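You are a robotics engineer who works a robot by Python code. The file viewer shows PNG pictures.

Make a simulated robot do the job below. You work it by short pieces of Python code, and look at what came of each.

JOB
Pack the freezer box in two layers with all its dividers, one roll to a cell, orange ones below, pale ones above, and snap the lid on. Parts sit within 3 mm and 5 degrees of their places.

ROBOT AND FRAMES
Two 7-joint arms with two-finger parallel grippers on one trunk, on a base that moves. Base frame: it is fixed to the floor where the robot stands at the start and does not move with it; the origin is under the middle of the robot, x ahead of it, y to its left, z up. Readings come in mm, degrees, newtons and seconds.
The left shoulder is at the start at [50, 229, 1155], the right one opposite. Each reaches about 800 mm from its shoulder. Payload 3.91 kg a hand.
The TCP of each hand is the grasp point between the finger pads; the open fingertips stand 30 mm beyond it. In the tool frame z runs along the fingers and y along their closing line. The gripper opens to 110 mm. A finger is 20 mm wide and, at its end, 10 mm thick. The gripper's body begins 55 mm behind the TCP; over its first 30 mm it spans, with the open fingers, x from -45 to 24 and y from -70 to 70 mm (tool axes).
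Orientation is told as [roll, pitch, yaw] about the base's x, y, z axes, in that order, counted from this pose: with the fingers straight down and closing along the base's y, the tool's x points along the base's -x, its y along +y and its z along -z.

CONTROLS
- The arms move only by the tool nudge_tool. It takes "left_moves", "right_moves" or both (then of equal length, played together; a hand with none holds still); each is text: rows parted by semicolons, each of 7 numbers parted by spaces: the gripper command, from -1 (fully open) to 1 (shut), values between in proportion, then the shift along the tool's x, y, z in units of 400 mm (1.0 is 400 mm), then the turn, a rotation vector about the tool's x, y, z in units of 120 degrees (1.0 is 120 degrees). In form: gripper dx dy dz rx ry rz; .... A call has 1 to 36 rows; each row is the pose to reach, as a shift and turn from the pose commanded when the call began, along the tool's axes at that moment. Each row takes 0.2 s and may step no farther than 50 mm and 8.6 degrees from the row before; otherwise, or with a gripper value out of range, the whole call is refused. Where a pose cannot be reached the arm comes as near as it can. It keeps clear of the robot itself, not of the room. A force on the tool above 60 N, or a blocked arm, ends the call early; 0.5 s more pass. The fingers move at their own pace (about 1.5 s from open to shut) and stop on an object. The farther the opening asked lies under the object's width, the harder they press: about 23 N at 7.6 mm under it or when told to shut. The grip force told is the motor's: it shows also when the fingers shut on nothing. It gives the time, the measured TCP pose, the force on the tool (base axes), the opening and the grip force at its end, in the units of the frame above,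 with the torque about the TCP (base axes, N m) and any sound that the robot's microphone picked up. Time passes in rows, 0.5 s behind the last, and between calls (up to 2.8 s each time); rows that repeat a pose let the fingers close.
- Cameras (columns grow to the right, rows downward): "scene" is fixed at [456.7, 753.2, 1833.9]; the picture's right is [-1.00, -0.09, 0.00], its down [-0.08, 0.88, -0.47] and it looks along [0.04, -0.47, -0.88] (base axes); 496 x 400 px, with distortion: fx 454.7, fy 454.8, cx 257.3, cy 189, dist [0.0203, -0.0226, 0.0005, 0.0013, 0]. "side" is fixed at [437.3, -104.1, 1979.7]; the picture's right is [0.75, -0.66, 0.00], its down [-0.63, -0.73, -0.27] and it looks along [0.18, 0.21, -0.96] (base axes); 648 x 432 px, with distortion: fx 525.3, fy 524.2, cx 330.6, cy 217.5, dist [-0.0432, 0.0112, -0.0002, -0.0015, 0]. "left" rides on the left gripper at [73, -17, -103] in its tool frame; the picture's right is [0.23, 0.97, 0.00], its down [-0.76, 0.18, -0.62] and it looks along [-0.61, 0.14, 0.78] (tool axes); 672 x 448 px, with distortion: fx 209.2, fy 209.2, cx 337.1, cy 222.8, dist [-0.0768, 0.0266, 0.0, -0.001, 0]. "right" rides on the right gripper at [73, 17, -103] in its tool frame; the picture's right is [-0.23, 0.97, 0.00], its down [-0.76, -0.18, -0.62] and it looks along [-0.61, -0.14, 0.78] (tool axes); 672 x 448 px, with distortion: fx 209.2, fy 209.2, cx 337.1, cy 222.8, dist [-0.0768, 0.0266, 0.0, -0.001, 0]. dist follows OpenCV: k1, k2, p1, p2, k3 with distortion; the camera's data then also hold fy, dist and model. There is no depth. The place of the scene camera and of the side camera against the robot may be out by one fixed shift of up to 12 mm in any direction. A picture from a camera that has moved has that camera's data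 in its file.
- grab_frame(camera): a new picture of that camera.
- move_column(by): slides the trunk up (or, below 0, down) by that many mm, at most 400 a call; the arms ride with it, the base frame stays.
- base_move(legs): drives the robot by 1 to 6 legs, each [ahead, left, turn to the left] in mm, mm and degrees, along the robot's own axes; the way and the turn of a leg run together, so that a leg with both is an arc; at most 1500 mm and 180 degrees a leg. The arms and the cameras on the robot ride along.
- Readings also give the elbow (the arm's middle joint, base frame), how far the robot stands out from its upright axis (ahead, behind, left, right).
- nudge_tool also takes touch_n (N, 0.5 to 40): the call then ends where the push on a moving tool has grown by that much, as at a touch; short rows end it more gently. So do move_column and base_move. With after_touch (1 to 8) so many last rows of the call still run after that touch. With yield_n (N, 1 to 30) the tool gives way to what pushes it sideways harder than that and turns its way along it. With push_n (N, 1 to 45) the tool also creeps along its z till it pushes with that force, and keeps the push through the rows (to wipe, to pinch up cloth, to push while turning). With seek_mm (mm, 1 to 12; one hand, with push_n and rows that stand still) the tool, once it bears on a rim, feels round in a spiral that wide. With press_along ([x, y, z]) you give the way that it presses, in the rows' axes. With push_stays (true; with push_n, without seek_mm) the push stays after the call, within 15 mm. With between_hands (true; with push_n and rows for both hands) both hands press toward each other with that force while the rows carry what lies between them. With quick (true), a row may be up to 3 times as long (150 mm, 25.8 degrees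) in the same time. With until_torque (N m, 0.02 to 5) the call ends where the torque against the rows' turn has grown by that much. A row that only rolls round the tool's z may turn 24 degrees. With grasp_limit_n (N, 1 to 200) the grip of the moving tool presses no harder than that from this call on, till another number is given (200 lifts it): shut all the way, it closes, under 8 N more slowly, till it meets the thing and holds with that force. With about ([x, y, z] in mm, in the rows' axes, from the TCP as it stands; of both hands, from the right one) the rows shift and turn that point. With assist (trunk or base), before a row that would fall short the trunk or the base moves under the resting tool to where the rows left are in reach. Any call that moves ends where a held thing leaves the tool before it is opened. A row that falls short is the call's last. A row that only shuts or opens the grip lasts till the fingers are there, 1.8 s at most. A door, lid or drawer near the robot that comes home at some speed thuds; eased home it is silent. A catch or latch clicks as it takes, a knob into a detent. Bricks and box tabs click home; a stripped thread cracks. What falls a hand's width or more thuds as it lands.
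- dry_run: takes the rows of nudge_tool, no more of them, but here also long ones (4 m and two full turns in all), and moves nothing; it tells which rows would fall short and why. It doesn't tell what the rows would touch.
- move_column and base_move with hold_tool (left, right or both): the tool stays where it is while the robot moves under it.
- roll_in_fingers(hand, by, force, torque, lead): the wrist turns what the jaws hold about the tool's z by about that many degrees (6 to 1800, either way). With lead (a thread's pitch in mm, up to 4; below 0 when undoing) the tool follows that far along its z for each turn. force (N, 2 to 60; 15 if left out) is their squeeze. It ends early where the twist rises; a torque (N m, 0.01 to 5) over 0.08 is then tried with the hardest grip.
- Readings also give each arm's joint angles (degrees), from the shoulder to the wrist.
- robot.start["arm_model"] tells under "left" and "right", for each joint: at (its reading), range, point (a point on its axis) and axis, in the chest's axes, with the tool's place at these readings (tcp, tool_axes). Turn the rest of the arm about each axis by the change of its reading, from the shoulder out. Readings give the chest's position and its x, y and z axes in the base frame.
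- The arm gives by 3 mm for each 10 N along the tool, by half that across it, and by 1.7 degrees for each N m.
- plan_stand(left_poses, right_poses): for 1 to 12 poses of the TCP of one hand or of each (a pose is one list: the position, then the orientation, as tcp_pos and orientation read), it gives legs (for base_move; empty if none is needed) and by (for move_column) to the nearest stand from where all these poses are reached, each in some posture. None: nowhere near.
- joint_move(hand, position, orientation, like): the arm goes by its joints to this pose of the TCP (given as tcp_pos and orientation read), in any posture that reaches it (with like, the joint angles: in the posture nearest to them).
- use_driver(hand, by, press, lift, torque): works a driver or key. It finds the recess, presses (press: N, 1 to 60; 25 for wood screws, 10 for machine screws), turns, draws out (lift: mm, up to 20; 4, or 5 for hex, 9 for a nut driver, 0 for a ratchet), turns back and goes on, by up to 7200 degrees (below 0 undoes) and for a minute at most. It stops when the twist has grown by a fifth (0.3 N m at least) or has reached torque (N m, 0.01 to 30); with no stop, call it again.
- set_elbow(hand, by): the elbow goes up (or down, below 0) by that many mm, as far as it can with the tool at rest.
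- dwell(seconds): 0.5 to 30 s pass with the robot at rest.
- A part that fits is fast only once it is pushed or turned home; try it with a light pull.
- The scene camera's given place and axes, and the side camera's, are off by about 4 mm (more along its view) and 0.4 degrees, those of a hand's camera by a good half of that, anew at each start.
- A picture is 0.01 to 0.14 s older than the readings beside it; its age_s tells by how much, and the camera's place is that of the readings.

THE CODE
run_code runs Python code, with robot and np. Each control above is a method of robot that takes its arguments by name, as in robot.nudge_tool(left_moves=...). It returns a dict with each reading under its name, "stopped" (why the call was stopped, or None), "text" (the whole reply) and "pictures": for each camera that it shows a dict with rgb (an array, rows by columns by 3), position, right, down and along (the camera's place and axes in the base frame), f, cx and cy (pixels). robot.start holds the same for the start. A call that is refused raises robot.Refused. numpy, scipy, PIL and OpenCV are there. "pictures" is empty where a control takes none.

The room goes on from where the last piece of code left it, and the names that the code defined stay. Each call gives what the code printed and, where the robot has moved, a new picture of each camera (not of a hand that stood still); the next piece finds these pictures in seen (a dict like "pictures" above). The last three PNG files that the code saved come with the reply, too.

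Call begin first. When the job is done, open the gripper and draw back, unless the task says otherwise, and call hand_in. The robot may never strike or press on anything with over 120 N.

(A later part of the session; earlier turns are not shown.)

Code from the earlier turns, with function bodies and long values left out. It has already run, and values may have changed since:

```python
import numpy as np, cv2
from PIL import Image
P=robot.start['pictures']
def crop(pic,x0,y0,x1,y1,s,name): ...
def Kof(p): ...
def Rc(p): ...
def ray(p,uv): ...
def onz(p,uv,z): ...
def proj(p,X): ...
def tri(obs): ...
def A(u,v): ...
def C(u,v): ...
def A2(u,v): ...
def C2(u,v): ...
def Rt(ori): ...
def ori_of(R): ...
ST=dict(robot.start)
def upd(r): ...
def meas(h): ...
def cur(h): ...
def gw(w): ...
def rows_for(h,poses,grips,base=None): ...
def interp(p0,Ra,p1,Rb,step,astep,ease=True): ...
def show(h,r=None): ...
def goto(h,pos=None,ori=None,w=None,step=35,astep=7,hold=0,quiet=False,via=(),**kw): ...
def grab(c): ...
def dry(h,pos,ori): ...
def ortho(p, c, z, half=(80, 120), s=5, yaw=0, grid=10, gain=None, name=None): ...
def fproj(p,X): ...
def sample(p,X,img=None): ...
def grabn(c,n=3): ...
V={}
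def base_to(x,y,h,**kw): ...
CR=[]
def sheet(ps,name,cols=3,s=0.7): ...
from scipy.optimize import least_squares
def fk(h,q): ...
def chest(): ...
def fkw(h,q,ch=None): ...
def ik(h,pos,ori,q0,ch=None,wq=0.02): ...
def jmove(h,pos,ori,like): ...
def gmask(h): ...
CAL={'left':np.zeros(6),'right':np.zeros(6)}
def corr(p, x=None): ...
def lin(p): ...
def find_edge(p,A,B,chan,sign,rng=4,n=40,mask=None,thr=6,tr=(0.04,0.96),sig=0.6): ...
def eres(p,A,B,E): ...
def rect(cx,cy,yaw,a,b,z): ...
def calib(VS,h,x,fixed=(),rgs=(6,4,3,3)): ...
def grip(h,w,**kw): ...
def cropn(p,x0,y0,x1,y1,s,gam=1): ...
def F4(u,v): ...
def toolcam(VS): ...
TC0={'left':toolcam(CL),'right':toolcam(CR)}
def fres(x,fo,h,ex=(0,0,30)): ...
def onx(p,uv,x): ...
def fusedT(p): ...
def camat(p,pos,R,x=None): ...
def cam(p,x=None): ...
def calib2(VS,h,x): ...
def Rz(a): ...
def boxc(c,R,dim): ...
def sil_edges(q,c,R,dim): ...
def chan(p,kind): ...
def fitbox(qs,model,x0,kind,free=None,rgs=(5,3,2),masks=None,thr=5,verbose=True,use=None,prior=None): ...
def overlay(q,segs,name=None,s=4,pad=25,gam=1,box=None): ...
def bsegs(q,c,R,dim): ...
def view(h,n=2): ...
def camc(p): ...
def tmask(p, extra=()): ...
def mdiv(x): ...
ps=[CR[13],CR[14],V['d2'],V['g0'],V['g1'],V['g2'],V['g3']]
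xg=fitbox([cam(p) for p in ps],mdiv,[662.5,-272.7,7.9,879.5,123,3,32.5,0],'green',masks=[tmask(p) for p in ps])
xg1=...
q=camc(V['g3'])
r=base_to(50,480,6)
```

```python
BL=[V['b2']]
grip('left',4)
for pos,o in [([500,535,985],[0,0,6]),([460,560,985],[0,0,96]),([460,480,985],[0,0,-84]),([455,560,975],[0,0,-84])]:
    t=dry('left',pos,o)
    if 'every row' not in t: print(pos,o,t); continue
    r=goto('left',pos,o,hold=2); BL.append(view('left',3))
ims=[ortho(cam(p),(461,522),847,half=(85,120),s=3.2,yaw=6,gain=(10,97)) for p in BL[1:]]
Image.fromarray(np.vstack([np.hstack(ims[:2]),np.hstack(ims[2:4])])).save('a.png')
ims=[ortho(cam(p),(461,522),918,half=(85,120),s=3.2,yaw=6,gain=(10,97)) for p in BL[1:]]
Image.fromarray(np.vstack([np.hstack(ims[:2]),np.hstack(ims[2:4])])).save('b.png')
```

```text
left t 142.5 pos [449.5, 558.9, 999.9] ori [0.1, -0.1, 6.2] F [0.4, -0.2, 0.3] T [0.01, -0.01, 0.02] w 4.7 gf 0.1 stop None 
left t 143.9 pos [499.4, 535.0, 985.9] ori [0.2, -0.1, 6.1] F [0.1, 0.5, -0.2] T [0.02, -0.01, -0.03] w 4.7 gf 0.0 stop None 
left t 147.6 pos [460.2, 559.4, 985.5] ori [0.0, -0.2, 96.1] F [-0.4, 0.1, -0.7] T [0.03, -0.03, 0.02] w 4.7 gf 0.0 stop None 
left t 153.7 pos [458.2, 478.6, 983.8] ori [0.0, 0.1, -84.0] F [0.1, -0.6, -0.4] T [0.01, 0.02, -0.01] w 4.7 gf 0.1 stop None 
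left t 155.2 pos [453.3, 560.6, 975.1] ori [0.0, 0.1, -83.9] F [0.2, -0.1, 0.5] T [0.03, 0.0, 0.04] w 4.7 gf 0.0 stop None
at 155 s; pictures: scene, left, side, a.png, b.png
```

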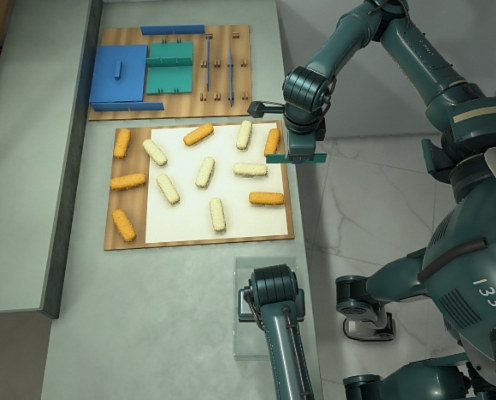

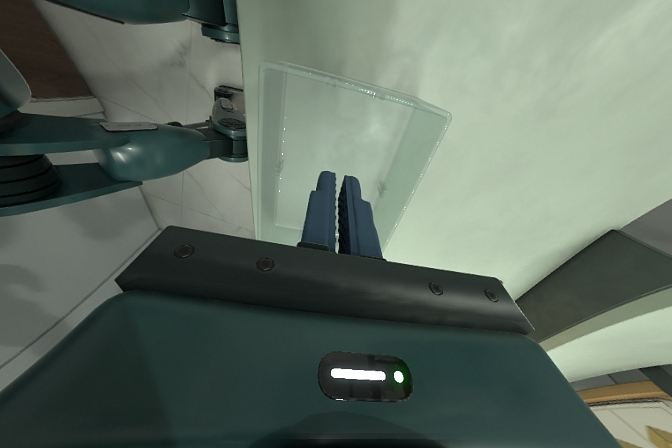

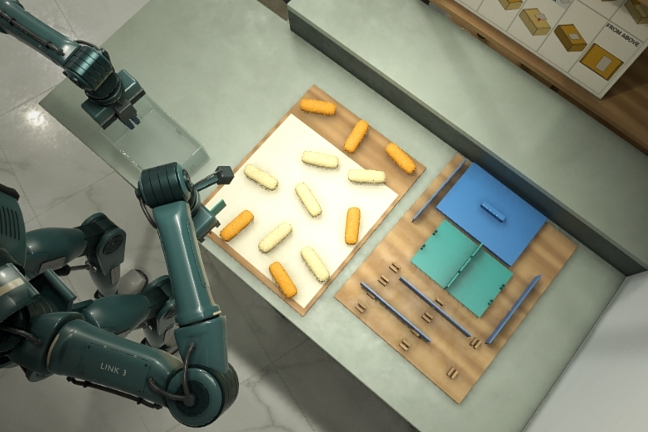

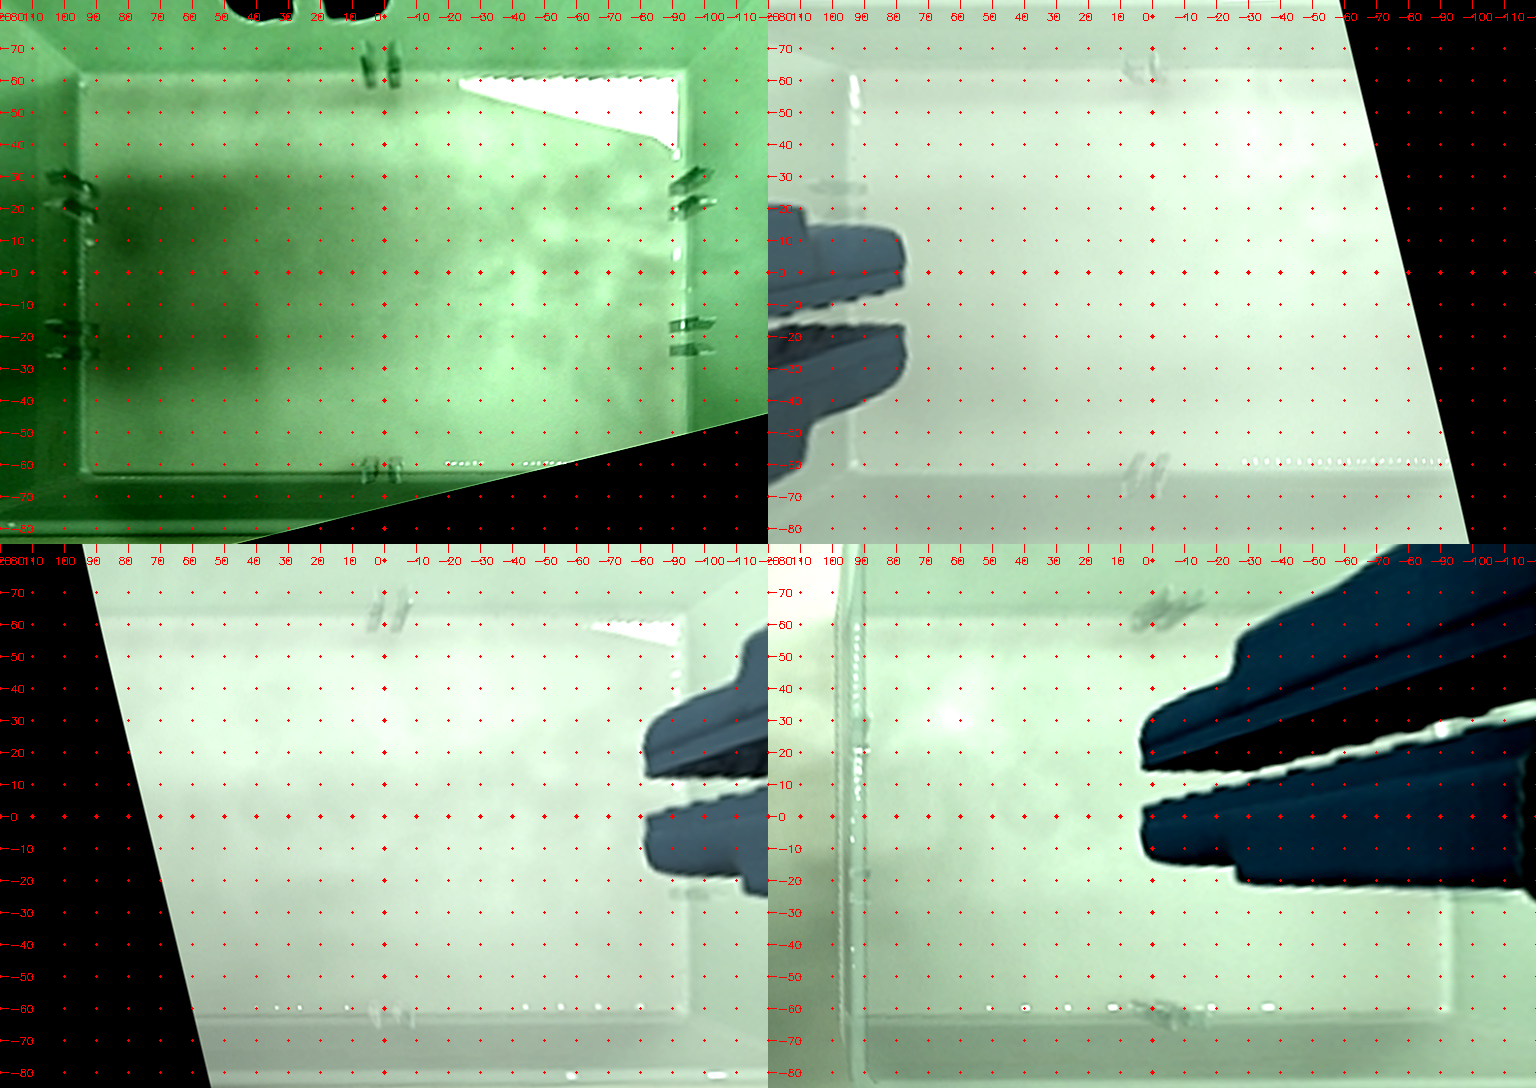

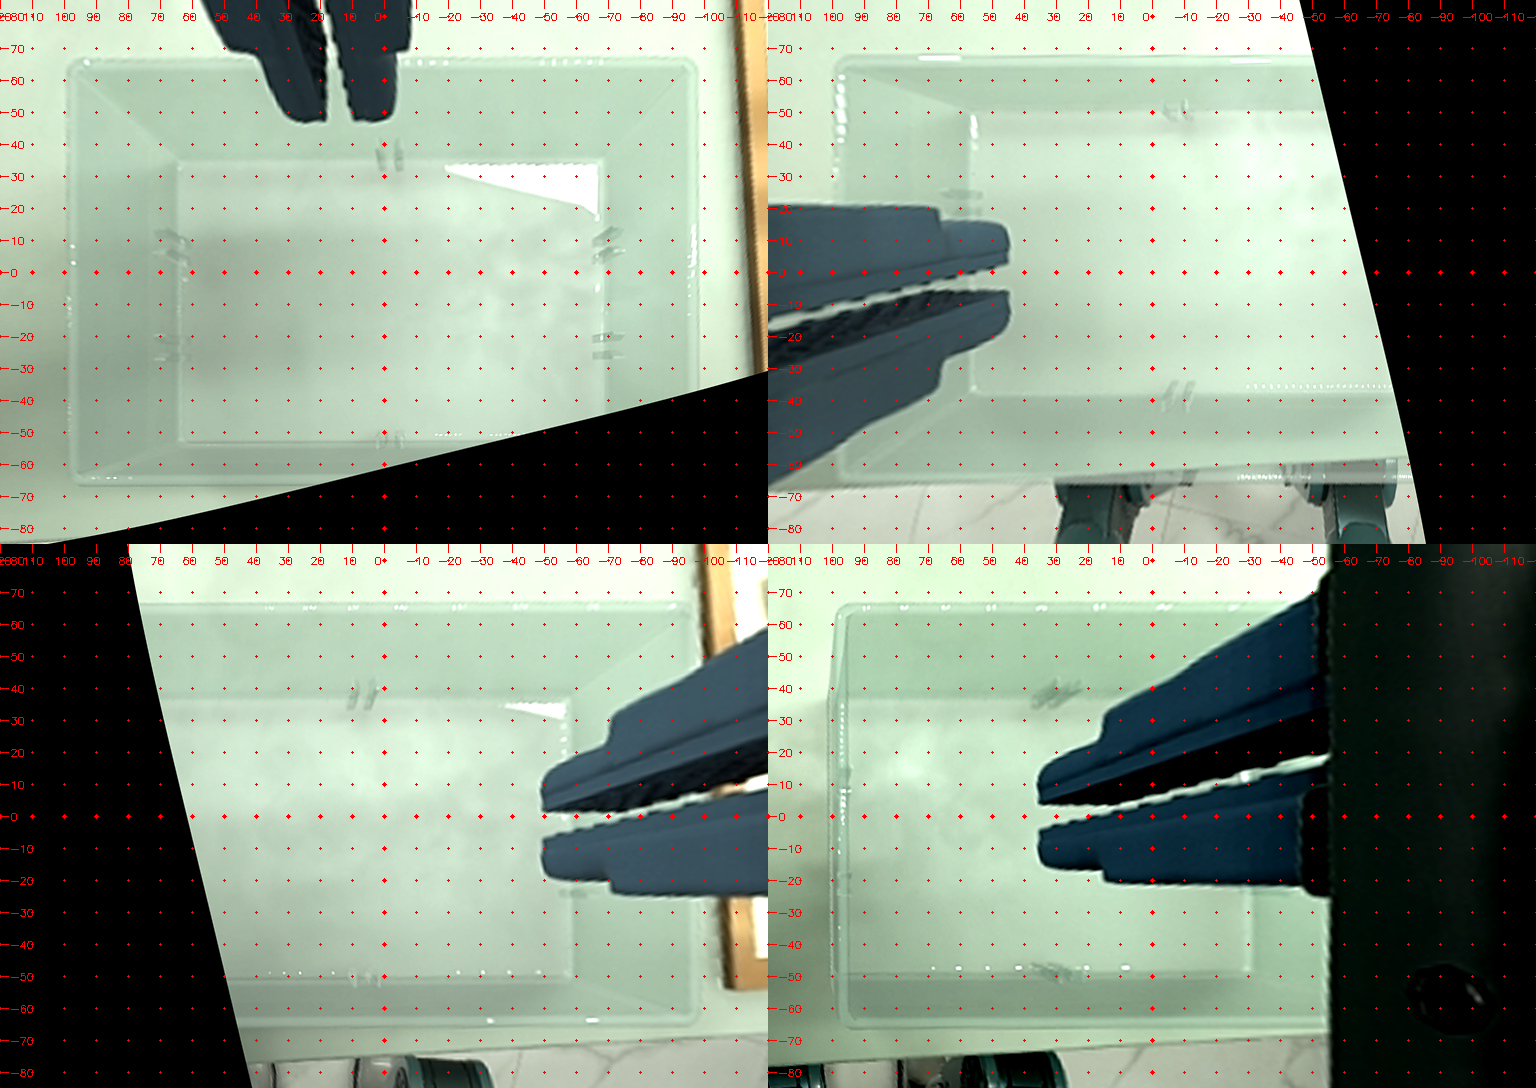

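```python
BOX=np.array([461.3,522.9,6.0])
def bx(a,b,z,B=None):
    B=BOX if B is None else B
    v=Rz(B[2])@np.array([a,b,0.]); return np.array([B[0]+v[0],B[1]+v[1],z])
goto('left',bx(0,200,960),[0,0,-84],w=110,via=[(bx(0,190,990),None)],hold=3)
print(dry('right',bx(0,0,1000),[0,0,-174]))
goto('right',bx(-30,0,990),[0,0,-174],via=[(bx(-30,0,1050),None)],hold=2); V['i0']=view('right',3)
goto('right',bx(0,0,975),[0,0,-174],hold=2); V['i1']=view('right',3); V['o1']=view('left',3)
print(ST['right_joint angles'],ST['right_elbow'])
ims=[ortho(cam(V[k]),BOX[:2],z,half=(85,120),s=3.2,yaw=6,gain=(12,97)) for z in (918,847) for k in ('i0','i1')]
Image.fromarray(np.vstack([np.hstack(ims[:2]),np.hstack(ims[2:4])])).save('a.png')
```

```text
left t 157.5 pos [439.9, 723.3, 960.5] ori [0.1, 0.4, -84.0] F [0.3, -0.4, 0.6] T [0.01, 0.01, -0.04] w 110.0 gf 0.0 stop None 
every row is in reach
right t 160.8 pos [430.0, 521.1, 989.3] ori [-0.2, 0.2, -174.0] F [0.1, -0.7, -0.1] T [0.0, -0.01, -0.01] w 2.4 gf 23.2 stop None 
right t 161.6 pos [461.8, 525.0, 973.4] ori [-0.2, 0.2, -174.0] F [0.2, -0.3, -0.3] T [0.02, 0.0, 0.0] w 2.4 gf 23.0 stop None 
[89.5, 15.7, -91.6, 97.7, -90.9, 88.3, 82.1] [431.0, 226.9, 1172.9]
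at 162 s; pictures: scene, right, left, side, a.png
```

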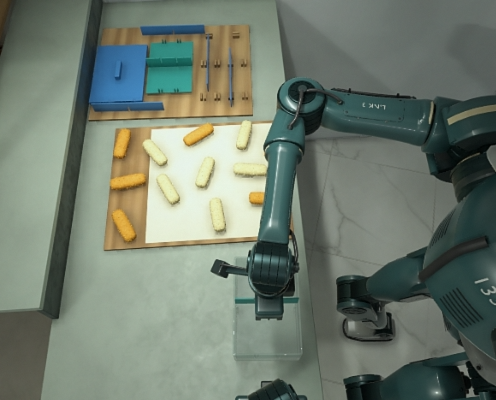

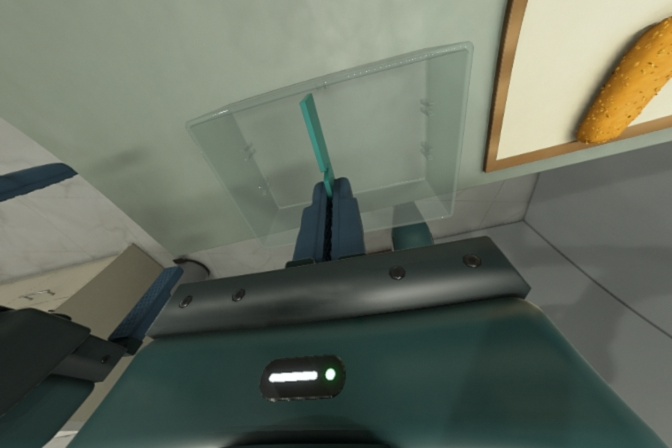

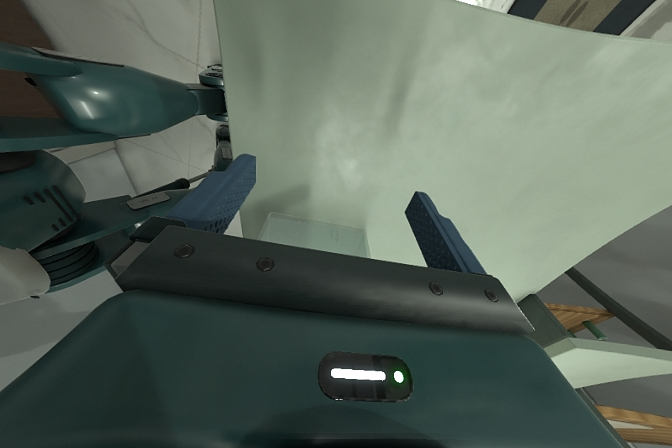

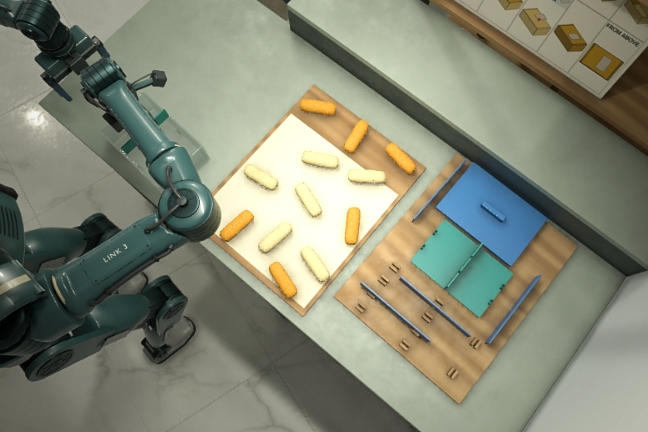

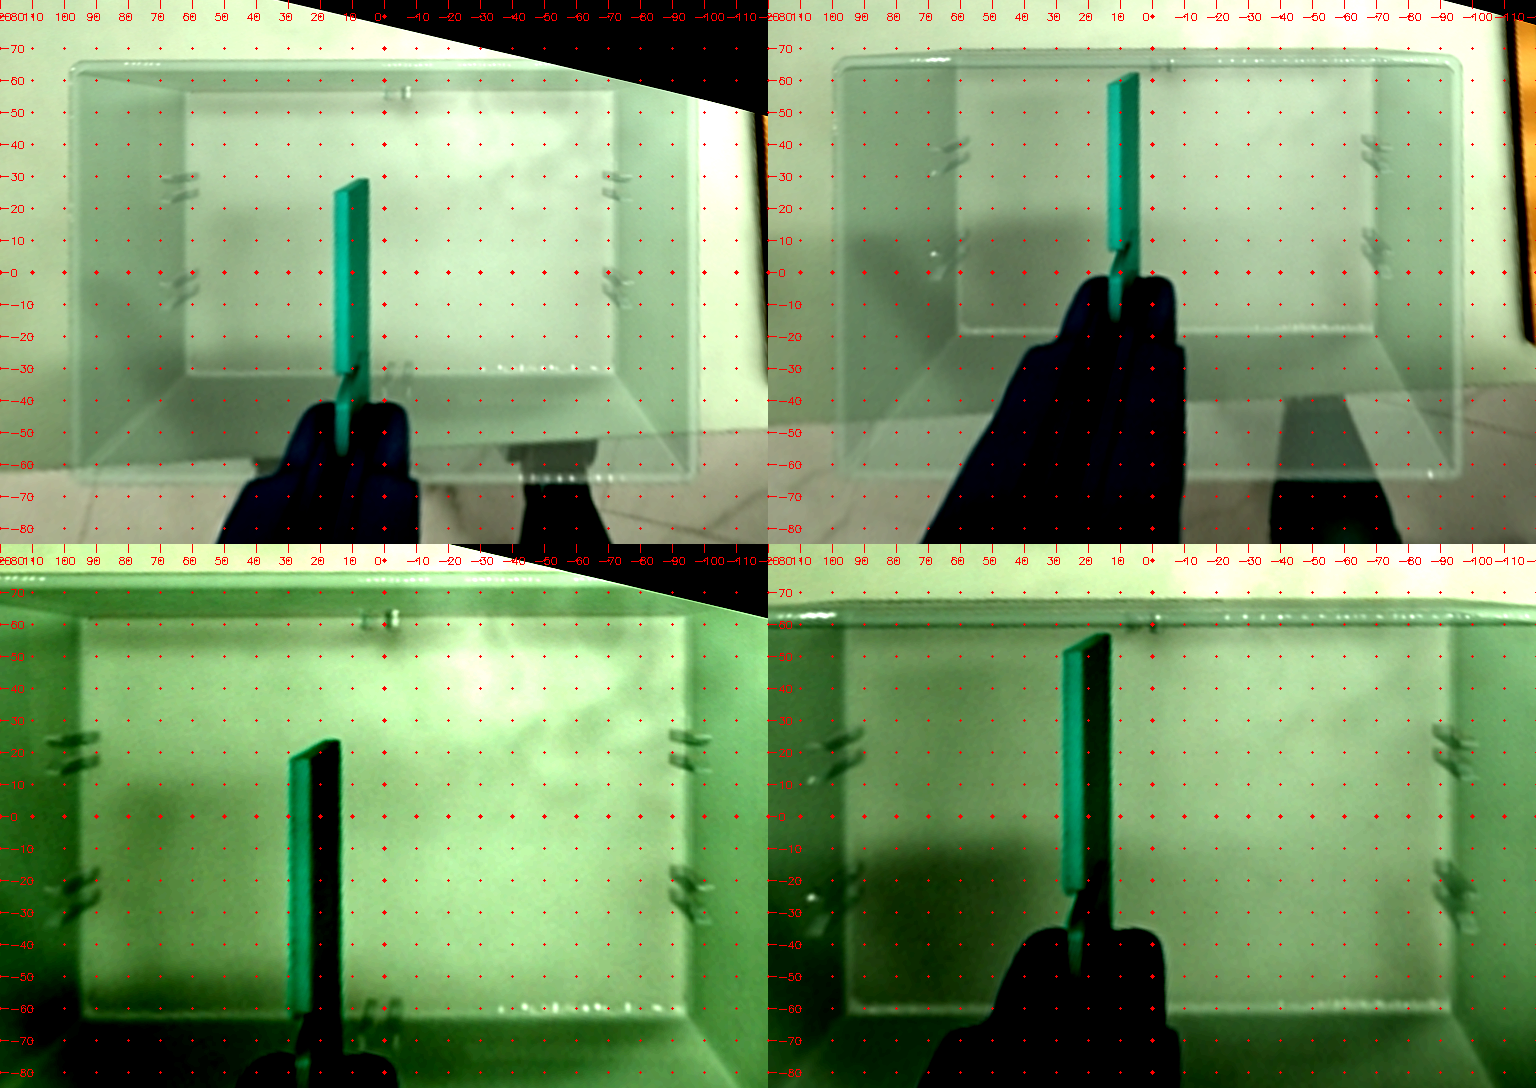

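```python
def prof(q,B,side,z,d0,span,rng=7,mask=None,ch=None):
    # side 0:+x',1:-y',2:-x',3:+y' ; profile across the edge, outward positive
    n=[(1,0),(0,-1),(-1,0),(0,1)][side]; t=(-n[1],n[0])
    s=np.arange(-rng,rng+.01,0.2); a=np.linspace(span[0],span[1],max(5,int(span[1]-span[0])))
    aa,ss=np.meshgrid(a,s+d0,indexing='ij')
    L=np.stack([n[0]*ss+t[0]*aa,n[1]*ss+t[1]*aa,np.zeros_like(aa)],-1)@Rz(B[2]).T+np.array([B[0],B[1],z])
    g=sample(q,L,(q['rgb'].astype(np.float32).mean(2) if ch is None else ch.astype(np.float32)))
    uv=fproj(q,L); H,W=q['rgb'].shape[:2]; ok=(uv[...,0]>1)&(uv[...,0]<W-2)&(uv[...,1]>1)&(uv[...,1]<H-2)
    if mask is not None: ok&=mask[np.clip(uv[...,1],0,H-1).astype(int),np.clip(uv[...,0],0,W-1).astype(int)]>0
    ok=ok.all(1)
    if ok.sum()<0.6*len(a): return None
    g=g[ok]; return s+d0,np.median(g-g.mean(1,keepdims=True),0),a[ok].mean()
def plots(curves,name,cols=4,W=380,H=220):
    ims=[]
    for title,cs in curves:
        im=np.full((H,W,3),255,np.uint8)
        if cs:
            x0=min(c[0][0] for c in cs);x1=max(c[0][-1] for c in cs);y0=min(c[1].min() for c in cs);y1=max(c[1].max() for c in cs)+1e-6
            for t in np.arange(np.ceil(x0),x1):
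                u=int((t-x0)/(x1-x0)*W); cv2.line(im,(u,0),(u,H),(225,225,225),1)
                if t%2==0: cv2.putText(im,str(int(t)),(u-8,H-4),0,0.35,(0,0,0),1)
            for k,c in enumerate(cs):
                cv2.polylines(im,[np.c_[(c[0]-x0)/(x1-x0)*W,H-20-(c[1]-y0)/(y1-y0)*(H-40)].astype(np.int32)],False,[(220,0,0),(0,160,0),(0,0,220),(200,140,0),(0,170,170),(150,0,150)][k%6],1)
            title+=' %.0f'%(y1-y0)
        cv2.putText(im,title,(4,12),0,0.45,(0,0,0),1); cv2.rectangle(im,(0,0),(W-1,H-1),(0,0,0),1); ims.append(im)
    while len(ims)%cols: ims.append(ims[0]*0)
    Image.fromarray(np.vstack([np.hstack(ims[i:i+cols]) for i in range(0,len(ims),cols)])).save(name)
SP={0:[(-85,-50),(-50,-15),(15,50),(50,85)],1:[(-56,-30),(-14,14),(30,56)]}
cur_=[]
for p in (BL[1],V['i0']):
    q=cam(p); m=tmask(p)
    for z,dd in ((918,(66,98)),(847,(63,95))):
        for side in range(4):
            cs=[prof(q,BOX,side,z,dd[side%2],sp,mask=m) for sp in SP[side%2]]
            cur_.append((p['hand']+' z%d s%d'%(z,side),[c for c in cs if c]))
plots(cur_,'a.png')
print(dry('left',bx(0,160,950),[0,-40,-84]))
goto('left',bx(0,160,950),[0,-40,-84],hold=2); V['o1']=view('left',3)
print(ST['left_elbow'],ST['left_joint angles'])
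```

```text
every row is in reach
left t 163.7 pos [445.0, 680.7, 950.5] ori [-0.1, -39.9, -84.1] F [-0.2, -0.1, 0.8] T [-0.01, 0.04, 0.0] w 110.0 gf 0.0 stop None 
[199.5, 990.9, 1122.9] [70.8, 61.9, -81.3, 111.2, 108.8, -57.2, -51.3]
at 164 s; pictures: scene, left, side, a.png
```

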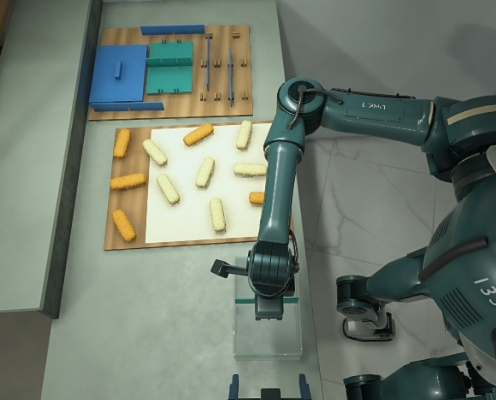

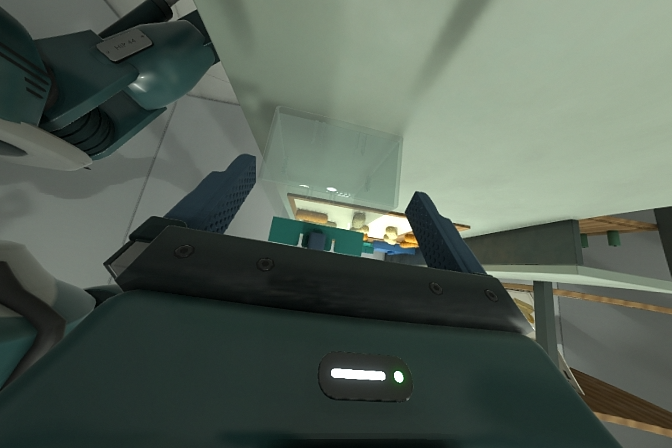

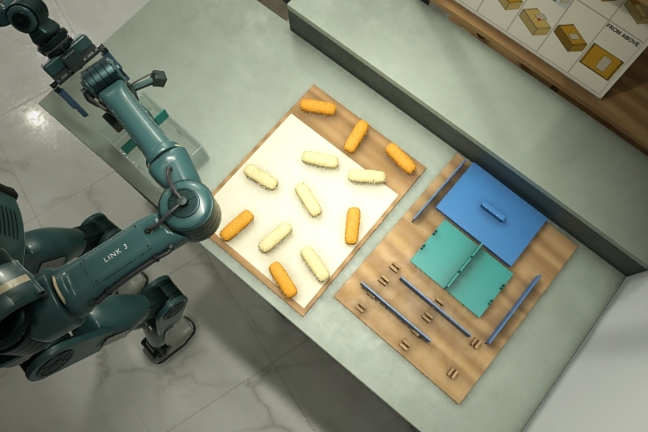

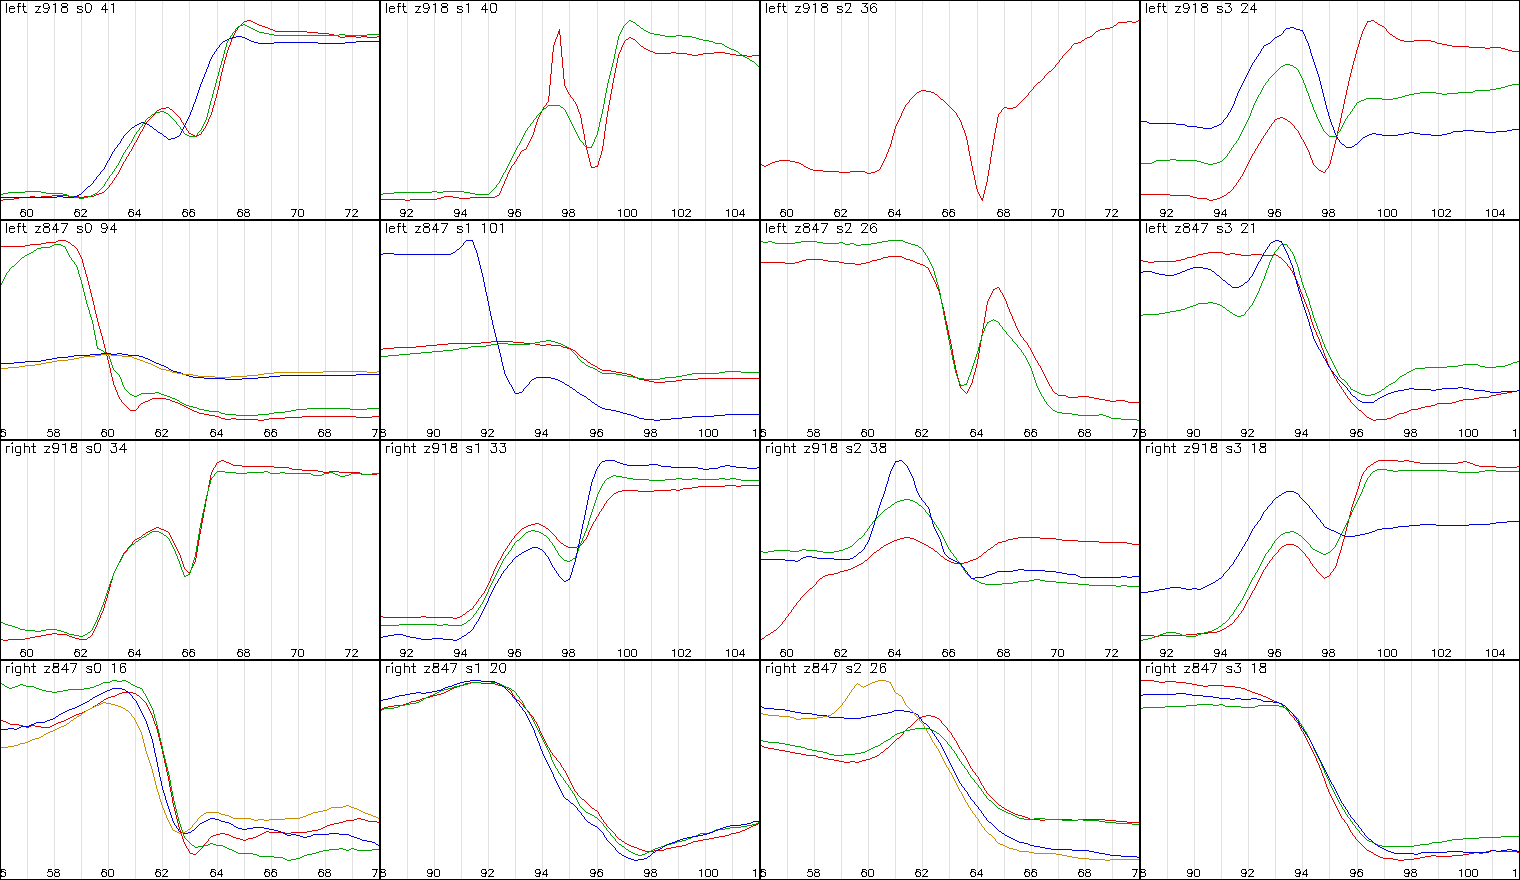

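```python
from scipy.ndimage import gaussian_filter1d
RIM=[64.5,96.5]; ZR=918.
SPR={0:[(-88,-66),(-66,-44),(-44,-22),(-22,0),(0,22),(22,44),(44,66),(66,88)],1:[(-57,-38),(-38,-19),(-19,0),(0,19),(19,38),(38,57)]}
def fit_rim(q,B0,mask,z=None,fitz=True,verbose=True,dims=None,rngs=(5,2.5,2)):
    x=np.r_[B0[:3],ZR if z is None else z]; dims=dims or RIM; zz=x[3]
    for rg in rngs:
        obs=[]
        for side in range(4):
            n=[(1,0),(0,-1),(-1,0),(0,1)][side]; t=(-n[1],n[0])
            for sp in SPR[side%2]:
                c=prof(q,x,side,x[3],dims[side%2],sp,rng=rg+3,mask=mask)
                if c is None: continue
                g=-gaussian_filter1d(c[1],5,order=2)*25; g[:15]=-9; g[-15:]=-9; j=int(np.argmax(g))
                if g[j]<0.5 or j in (15,len(g)-16): continue
                d=c[0][j]+0.2*0.5*(g[j-1]-g[j+1])/(g[j-1]-2*g[j]+g[j+1])
                X=bx(n[0]*d+t[0]*c[2],n[1]*d+t[1]*c[2],x[3],x); obs.append((side,n,X-q['position']))
        def f(y):
            out=[]
            for side,n,v in obs:
                X=q['position']+v*(y[3]-q['position'][2])/v[2]; l=Rz(y[2]).T@(X-np.array([y[0],y[1],y[3]])); out.append(l[0]*n[0]+l[1]*n[1]-dims[side%2])
            return np.r_[out,(y[3]-zz)*(0.1 if fitz else 10)]
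        s=least_squares(f,x,loss='cauchy',f_scale=0.3); x=s.x
    if verbose: print('rim',np.round(x,2).tolist(),'n',[sum(o[0]==k for o in obs) for k in range(4)],'med',np.round(np.median(abs(s.fun)),2),[np.round(np.median([r for o,r in zip(obs,s.fun) if o[0]==k] or [0]),2) for k in range(4)])
    return x
for p in BL+[V['i0'],V['i1']]:
    fit_rim(cam(p),BOX,tmask(p))
print('cmd frame')
for p in BL+[V['i0'],V['i1']]:
    fit_rim(camc(p),BOX,tmask(p))
# held divider in tool frame
def tcam(p): 
    q=dict(corr(TC0[p['hand']],CAL[p['hand']])); q['rgb']=p['rgb']; return q
def plane_view(q,o,ex,ey,rx,ry,s=6,grid=5,gain=None,gam=1):
    # picture: right = ex, down = ey
    a=np.arange(rx[0],rx[1],1/s)+.5/s; b=np.arange(ry[0],ry[1],1/s)+.5/s
    X=np.array(o)+a[None,:,None]*np.array(ex)+b[:,None,None]*np.array(ey)
    im=sample(q,X)
    if gain:
        g=im.astype(float); lo,hi=np.percentile(g,gain[0]),np.percentile(g,gain[1]); im=np.clip((g-lo)/(hi-lo)*255,0,255).astype(np.uint8)
    if gam!=1: im=(255*(im/255.)**gam).astype(np.uint8)
    im=np.ascontiguousarray(im)
    if grid:
        for u in np.arange(np.ceil(rx[0]/grid)*grid,rx[1],grid):
            if u%(2*grid)==0: cv2.putText(im,str(int(u)),(int((u-rx[0])*s)-8,12),0,0.35,(255,0,0),1)
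            for v in np.arange(np.ceil(ry[0]/grid)*grid,ry[1],grid): cv2.circle(im,(int(round((u-rx[0])*s)),int(round((v-ry[0])*s))),1,(255,0,0),-1)
        for v in np.arange(np.ceil(ry[0]/grid)*grid,ry[1],grid):
            if v%(2*grid)==0: cv2.putText(im,str(int(v)),(2,int((v-ry[0])*s)+4),0,0.35,(255,0,0),1)
    return im
def save(name,im): Image.fromarray(im).save(name)
save('a.png',plane_view(tcam(V['i1']),(0,0,12),(1,0,0),(0,1,0),(0,75),(-12,15),s=16))
pR,RR=fusedT(V['i1'])
save('b.png',plane_view(cam(V['o1']),pR,RR[:,0],RR[:,2],(-75,75),(0,60),s=8))
```

```text
rim [461.09, 519.23, 6.22, 923.71] n [6, 1, 8, 6] med 0.1 [np.float64(-0.02), np.float64(1.25), np.float64(-0.01), np.float64(0.03)]
rim [462.9, 520.72, 6.23, 921.41] n [4, 5, 2, 6] med 0.14 [np.float64(0.05), np.float64(-0.03), np.float64(0.97), np.float64(-0.12)]
rim [461.7, 522.16, 5.93, 918.75] n [6, 0, 7, 1] med 0.14 [np.float64(0.01), np.float64(0.0), np.float64(0.03), np.float64(0.0)]
rim [462.17, 524.86, 6.35, 921.83] n [7, 1, 6, 0] med 0.02 [np.float64(-0.0), np.float64(-0.0), np.float64(-0.0), np.float64(0.0)]
rim [462.6, 522.79, 6.34, 921.81] n [5, 0, 6, 6] med 0.04 [np.float64(0.02), np.float64(0.0), np.float64(-0.02), np.float64(-0.02)]
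rim [461.02, 522.92, 6.03, 917.37] n [5, 6, 4, 6] med 0.07 [np.float64(-0.04), np.float64(0.02), np.float64(-0.0), np.float64(-0.03)]
rim [462.65, 524.19, 6.19, 917.82] n [8, 6, 4, 6] med 0.14 [np.float64(0.05), np.float64(-0.12), np.float64(0.74), np.float64(-0.06)]
cmd frame
rim [460.27, 523.55, 6.34, 924.42] n [6, 5, 8, 5] med 0.25 [np.float64(-0.21), np.float64(0.25), np.float64(-0.26), np.float64(0.3)]
rim [463.28, 522.48, 7.14, 919.07] n [3, 5, 2, 6] med 0.3 [np.float64(0.15), np.float64(-0.03), np.float64(0.16), np.float64(-0.08)]
rim [461.77, 521.91, 6.13, 918.73] n [6, 0, 5, 1] med 0.07 [np.float64(-0.02), np.float64(0.0), np.float64(0.01), np.float64(0.0)]
rim [463.07, 522.77, 6.35, 918.78] n [7, 1, 6, 0] med 0.02 [np.float64(0.0), np.float64(-0.0), np.float64(0.0), np.float64(0.0)]
rim [464.07, 523.5, 6.34, 922.15] n [5, 0, 6, 6] med 0.04 [np.float64(0.03), np.float64(0.0), np.float64(-0.0), np.float64(-0.02)]
rim [462.1, 520.59, 5.93, 918.11] n [5, 6, 4, 6] med 0.08 [np.float64(-0.02), np.float64(0.0), np.float64(0.04), np.float64(-0.04)]
rim [462.04, 520.49, 6.13, 919.15] n [8, 6, 4, 6] med 0.14 [np.float64(0.03), np.float64(-0.11), np.float64(1.05), np.float64(-0.1)]
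at 164 s; pictures: a.png, b.png
```

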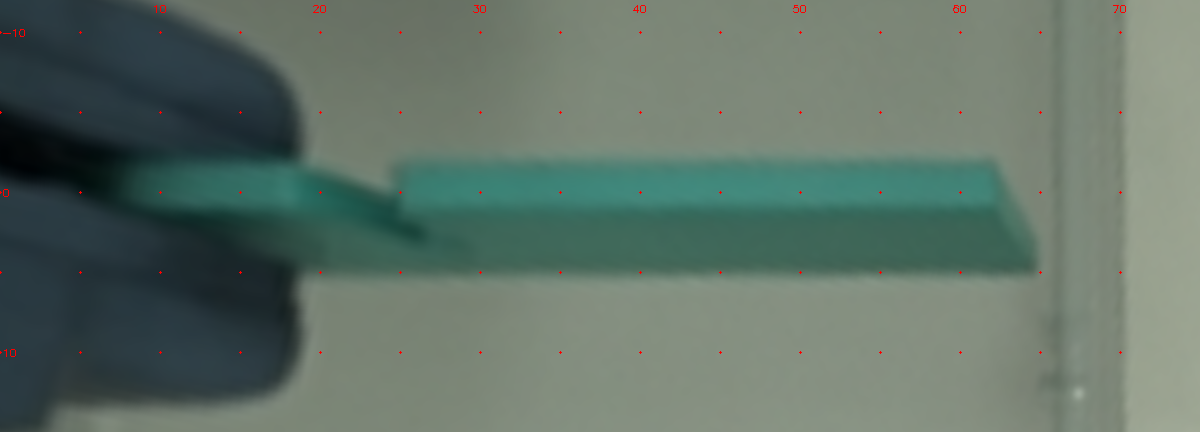

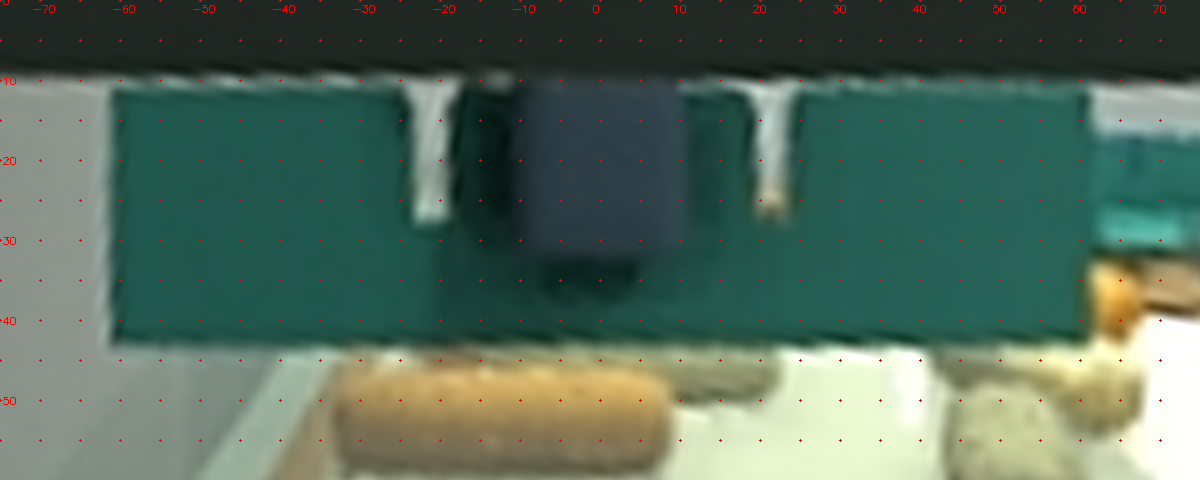

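```python
B=np.array([462.1,520.55,6.05])
goto('right',bx(-0.5,-0.5,968,B),[0,0,B[2]-180],hold=2); p=view('right',3); B1=fit_rim(camc(p),B,tmask(p))
r=goto('right',bx(-0.5,-0.5,950,B),step=5,touch_n=2.5)
if not r['stopped']:
    r=goto('right',bx(-0.5,-0.5,914,B),step=8,touch_n=2.5,hold=1)
    V['i2']=view('right',3); V['o2']=view('left',3); p=V['i2']; B2=fit_rim(camc(p),B,tmask(p))
    ortho(camc(p),B[:2],864,half=(80,40),s=7,yaw=B[2],grid=5,name='a.png',gain=(15,99))
    pR,RR=fusedT(p)
    save('b.png',plane_view(cam(V['o2']),pR,RR[:,0],RR[:,2],(-80,80),(-10,80),s=7))
```

```text
right t 164.5 pos [461.9, 521.4, 966.3] ori [-0.2, 0.2, -174.0] F [0.2, -1.3, 0.4] T [-0.02, -0.02, -0.03] w 2.4 gf 22.9 stop None 
rim [461.79, 520.19, 6.2, 918.55] n [8, 6, 4, 6] med 0.17 [np.float64(0.02), np.float64(-0.13), np.float64(1.03), np.float64(-0.08)]
right t 165.7 pos [460.9, 520.9, 950.3] ori [-0.2, 0.2, -174.0] F [-0.6, 0.1, -0.4] T [0.02, -0.01, -0.01] w 2.4 gf 23.1 stop None 
right t 167.6 pos [460.7, 520.9, 914.3] ori [-0.2, 0.2, -173.9] F [-0.4, 0.1, -1.0] T [0.02, 0.02, -0.03] w 2.4 gf 22.7 stop None 
rim [463.26, 520.01, 6.06, 917.31] n [8, 5, 0, 4] med 0.07 [np.float64(-0.01), np.float64(0.18), np.float64(0.0), np.float64(-0.0)]
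at 168 s; pictures: scene, right, side, a.png, b.png
```

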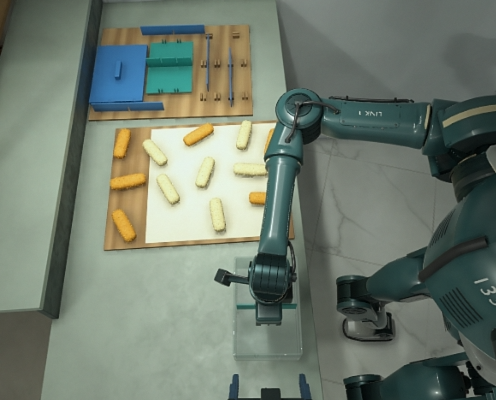

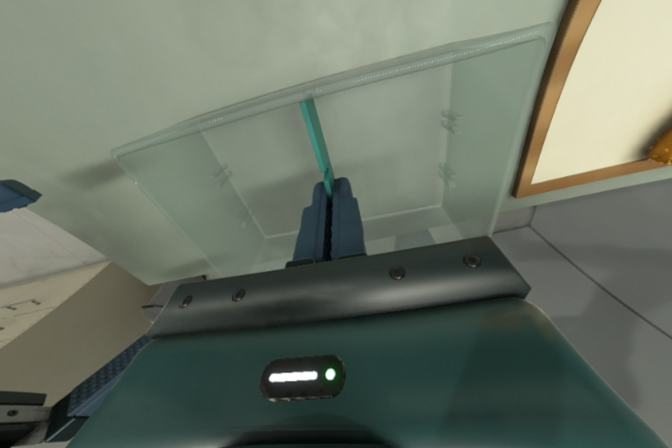

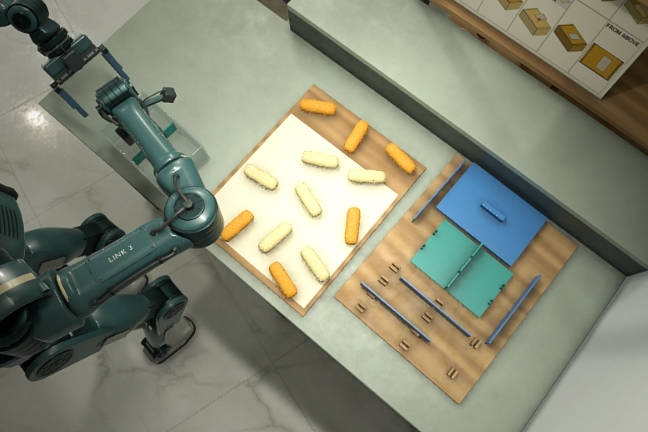

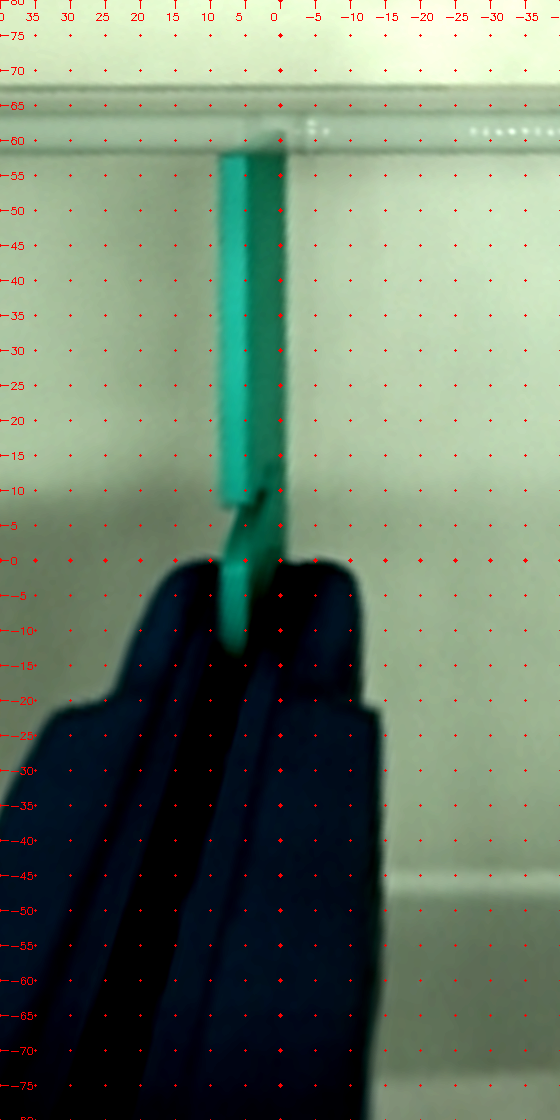

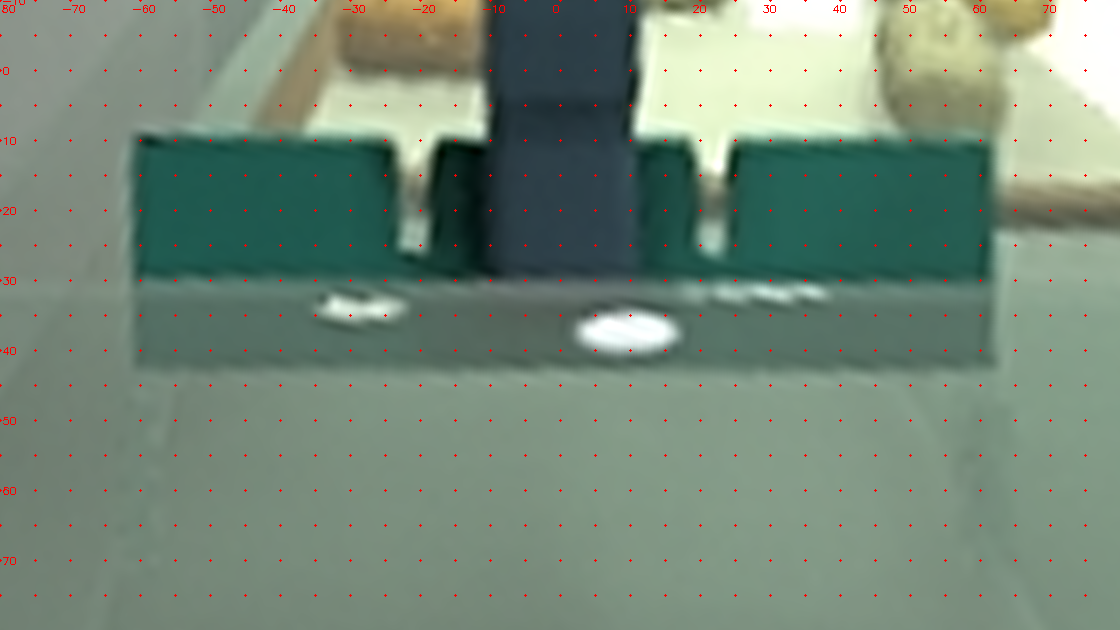

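```python
B=np.array([463.0,520.0,6.08])
goto('right',bx(-0.5,-0.5,912,B),[0,0,B[2]-180],hold=2); p=view('right',3); B1=fit_rim(camc(p),B,tmask(p))
r=goto('right',bx(-0.5,-0.5,884,B),step=2,touch_n=3)
print(r['text'])
V['i3']=view('right',3); V['o3']=view('left',3); p=V['i3']; B2=fit_rim(cam(p),B,tmask(p))
```

```text
right t 168.3 pos [462.1, 521.0, 913.6] ori [-0.2, 0.2, -174.0] F [-0.8, 0.3, -0.1] T [-0.01, 0.03, 0.0] w 2.4 gf 22.9 stop None 
rim [463.33, 520.0, 6.17, 917.82] n [8, 4, 0, 4] med 0.06 [np.float64(0.0), np.float64(-0.25), np.float64(0.0), np.float64(-0.02)]
right t 169.8 pos [462.7, 522.3, 906.7] ori [-0.3, 0.2, -174.0] F [0.8, 1.8, 1.3] T [0.03, 0.01, 0.0] w 2.4 gf 23.0 stop stopped in row 5 (right hand): the force on the tool changed by as much as was asked; the commanded pose now lies on the row's line, as far along as the tool got 
time: 169.8
left_tcp_pos: [444.8, 680.7, 950.1]
left_orientation: [-0.1, -39.8, -83.9]
left_force: [0.0, 0.4, -0.6]
left_wrist_torque: [-0.01, 0.0, 0.05]
left_width: 110.0
left_grip_force: 0.0
left_joint angles: [70.8, 61.9, -81.3, 111.2, 108.7, -57.3, -51.2]
left_elbow: [199.5, 990.9, 1122.9]
right_tcp_pos: [462.7, 522.3, 906.7]
right_orientation: [-0.3, 0.2, -174.0]
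right_force: [0.8, 1.8, 1.3]
right_wrist_torque: [0.03, 0.01, 0.0]
right_width: 2.4
right_grip_force: 23.0
right_joint angles: [83.3, 15.7, -96.2, 96.3, -97.5, 82.5, 81.5]
right_elbow: [429.5, 227.9, 1139.2]
right joints allow a turn about the tool's z of: [90.0, -250.0]
trunk travel left (down, up): [-395.0, 108.0]
robot x, y, heading: [47.5, 477.7, 6.5]
stands out: [516.0, 295.0, 558.0, 349.0]
chest position: [48.6, 479.3, 1176.3]
chest axes: [[0.9942, 0.1078, 0.0], [-0.1078, 0.9942, -0.0001], [0.0, 0.0001, 1.0]]
stopped in row 5 (right hand): the force on the tool changed by as much as was asked; the commanded pose now lies on the row's line, as far along as the tool got
rim [463.44, 520.81, 6.16, 920.1] n [8, 3, 0, 4] med 0.04 [np.float64(0.0), np.float64(0.02), np.float64(0.0), np.float64(-0.01)]
at 170 s; pictures: scene, right, side
```

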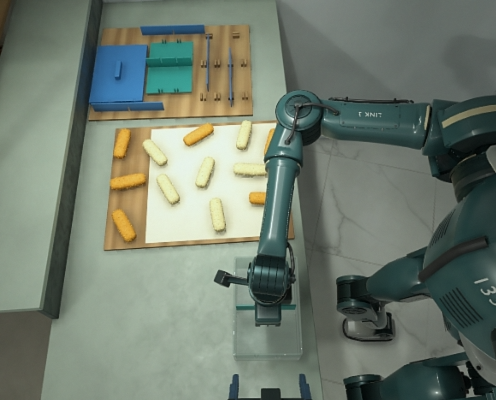

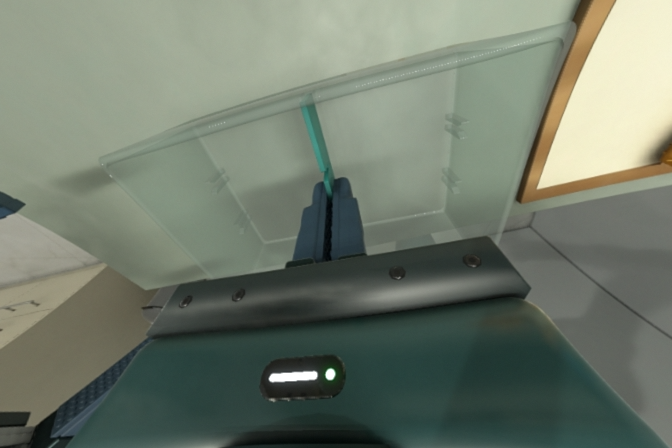

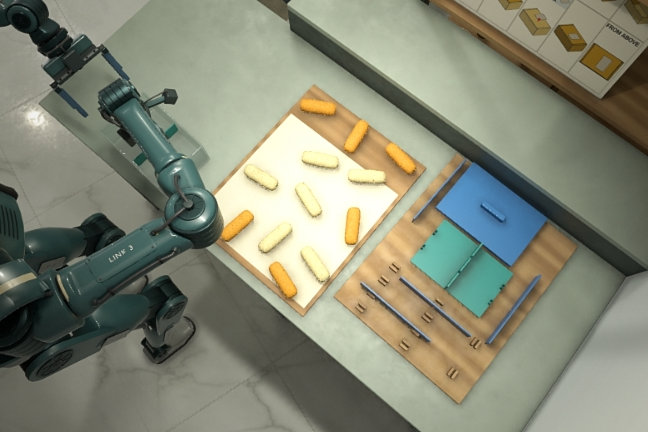

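```python
r=upd(robot.dwell(seconds=2)); show('right',r)
p=V['i3']
def intool(p,B):
    pos,R=p['T'] if 'T' in p else fusedT(p); return R.T@(np.array([B[0],B[1],B[3] if len(B)>3 else ZR])-pos)
for k in ('i1','i2','i3'):
    p=V[k]; q=cam(p); Bq=fit_rim(q,B,tmask(p),verbose=False); print(k,np.round(intool(q,Bq),2).tolist(),np.round(Bq[2]-180-ori_of(q['T'][1])[2],2))
q=cam(V['i3'])
save('a.png',np.vstack([ortho(cam(V[k]),(463,521),z,half=(75,115),s=4.5,yaw=6.1,gain=(15,98)) for k,z in (('i3',918),('i3',847))]))
save('b.png',np.hstack([cropn(V['i3'],270,70,350,140,9),cropn(V['o3'],255,110,415,230,5)[:630,:800].copy() if False else cv2.resize(cropn(V['o3'],255,110,415,230,5),(840,630))]))
```

```text
right t 171.8 pos [462.7, 522.1, 906.7] ori [-0.2, 0.2, -173.9] F [0.2, 2.3, 0.4] T [0.08, -0.01, 0.02] w 2.4 gf 22.9 stop None 
i1 [0.46, 2.38, 55.84] 0.1
i2 [1.87, 4.25, -6.99] 0.07
i3 [0.73, 2.57, -13.06] 0.11
at 172 s; pictures: scene, side, a.png, b.png
```

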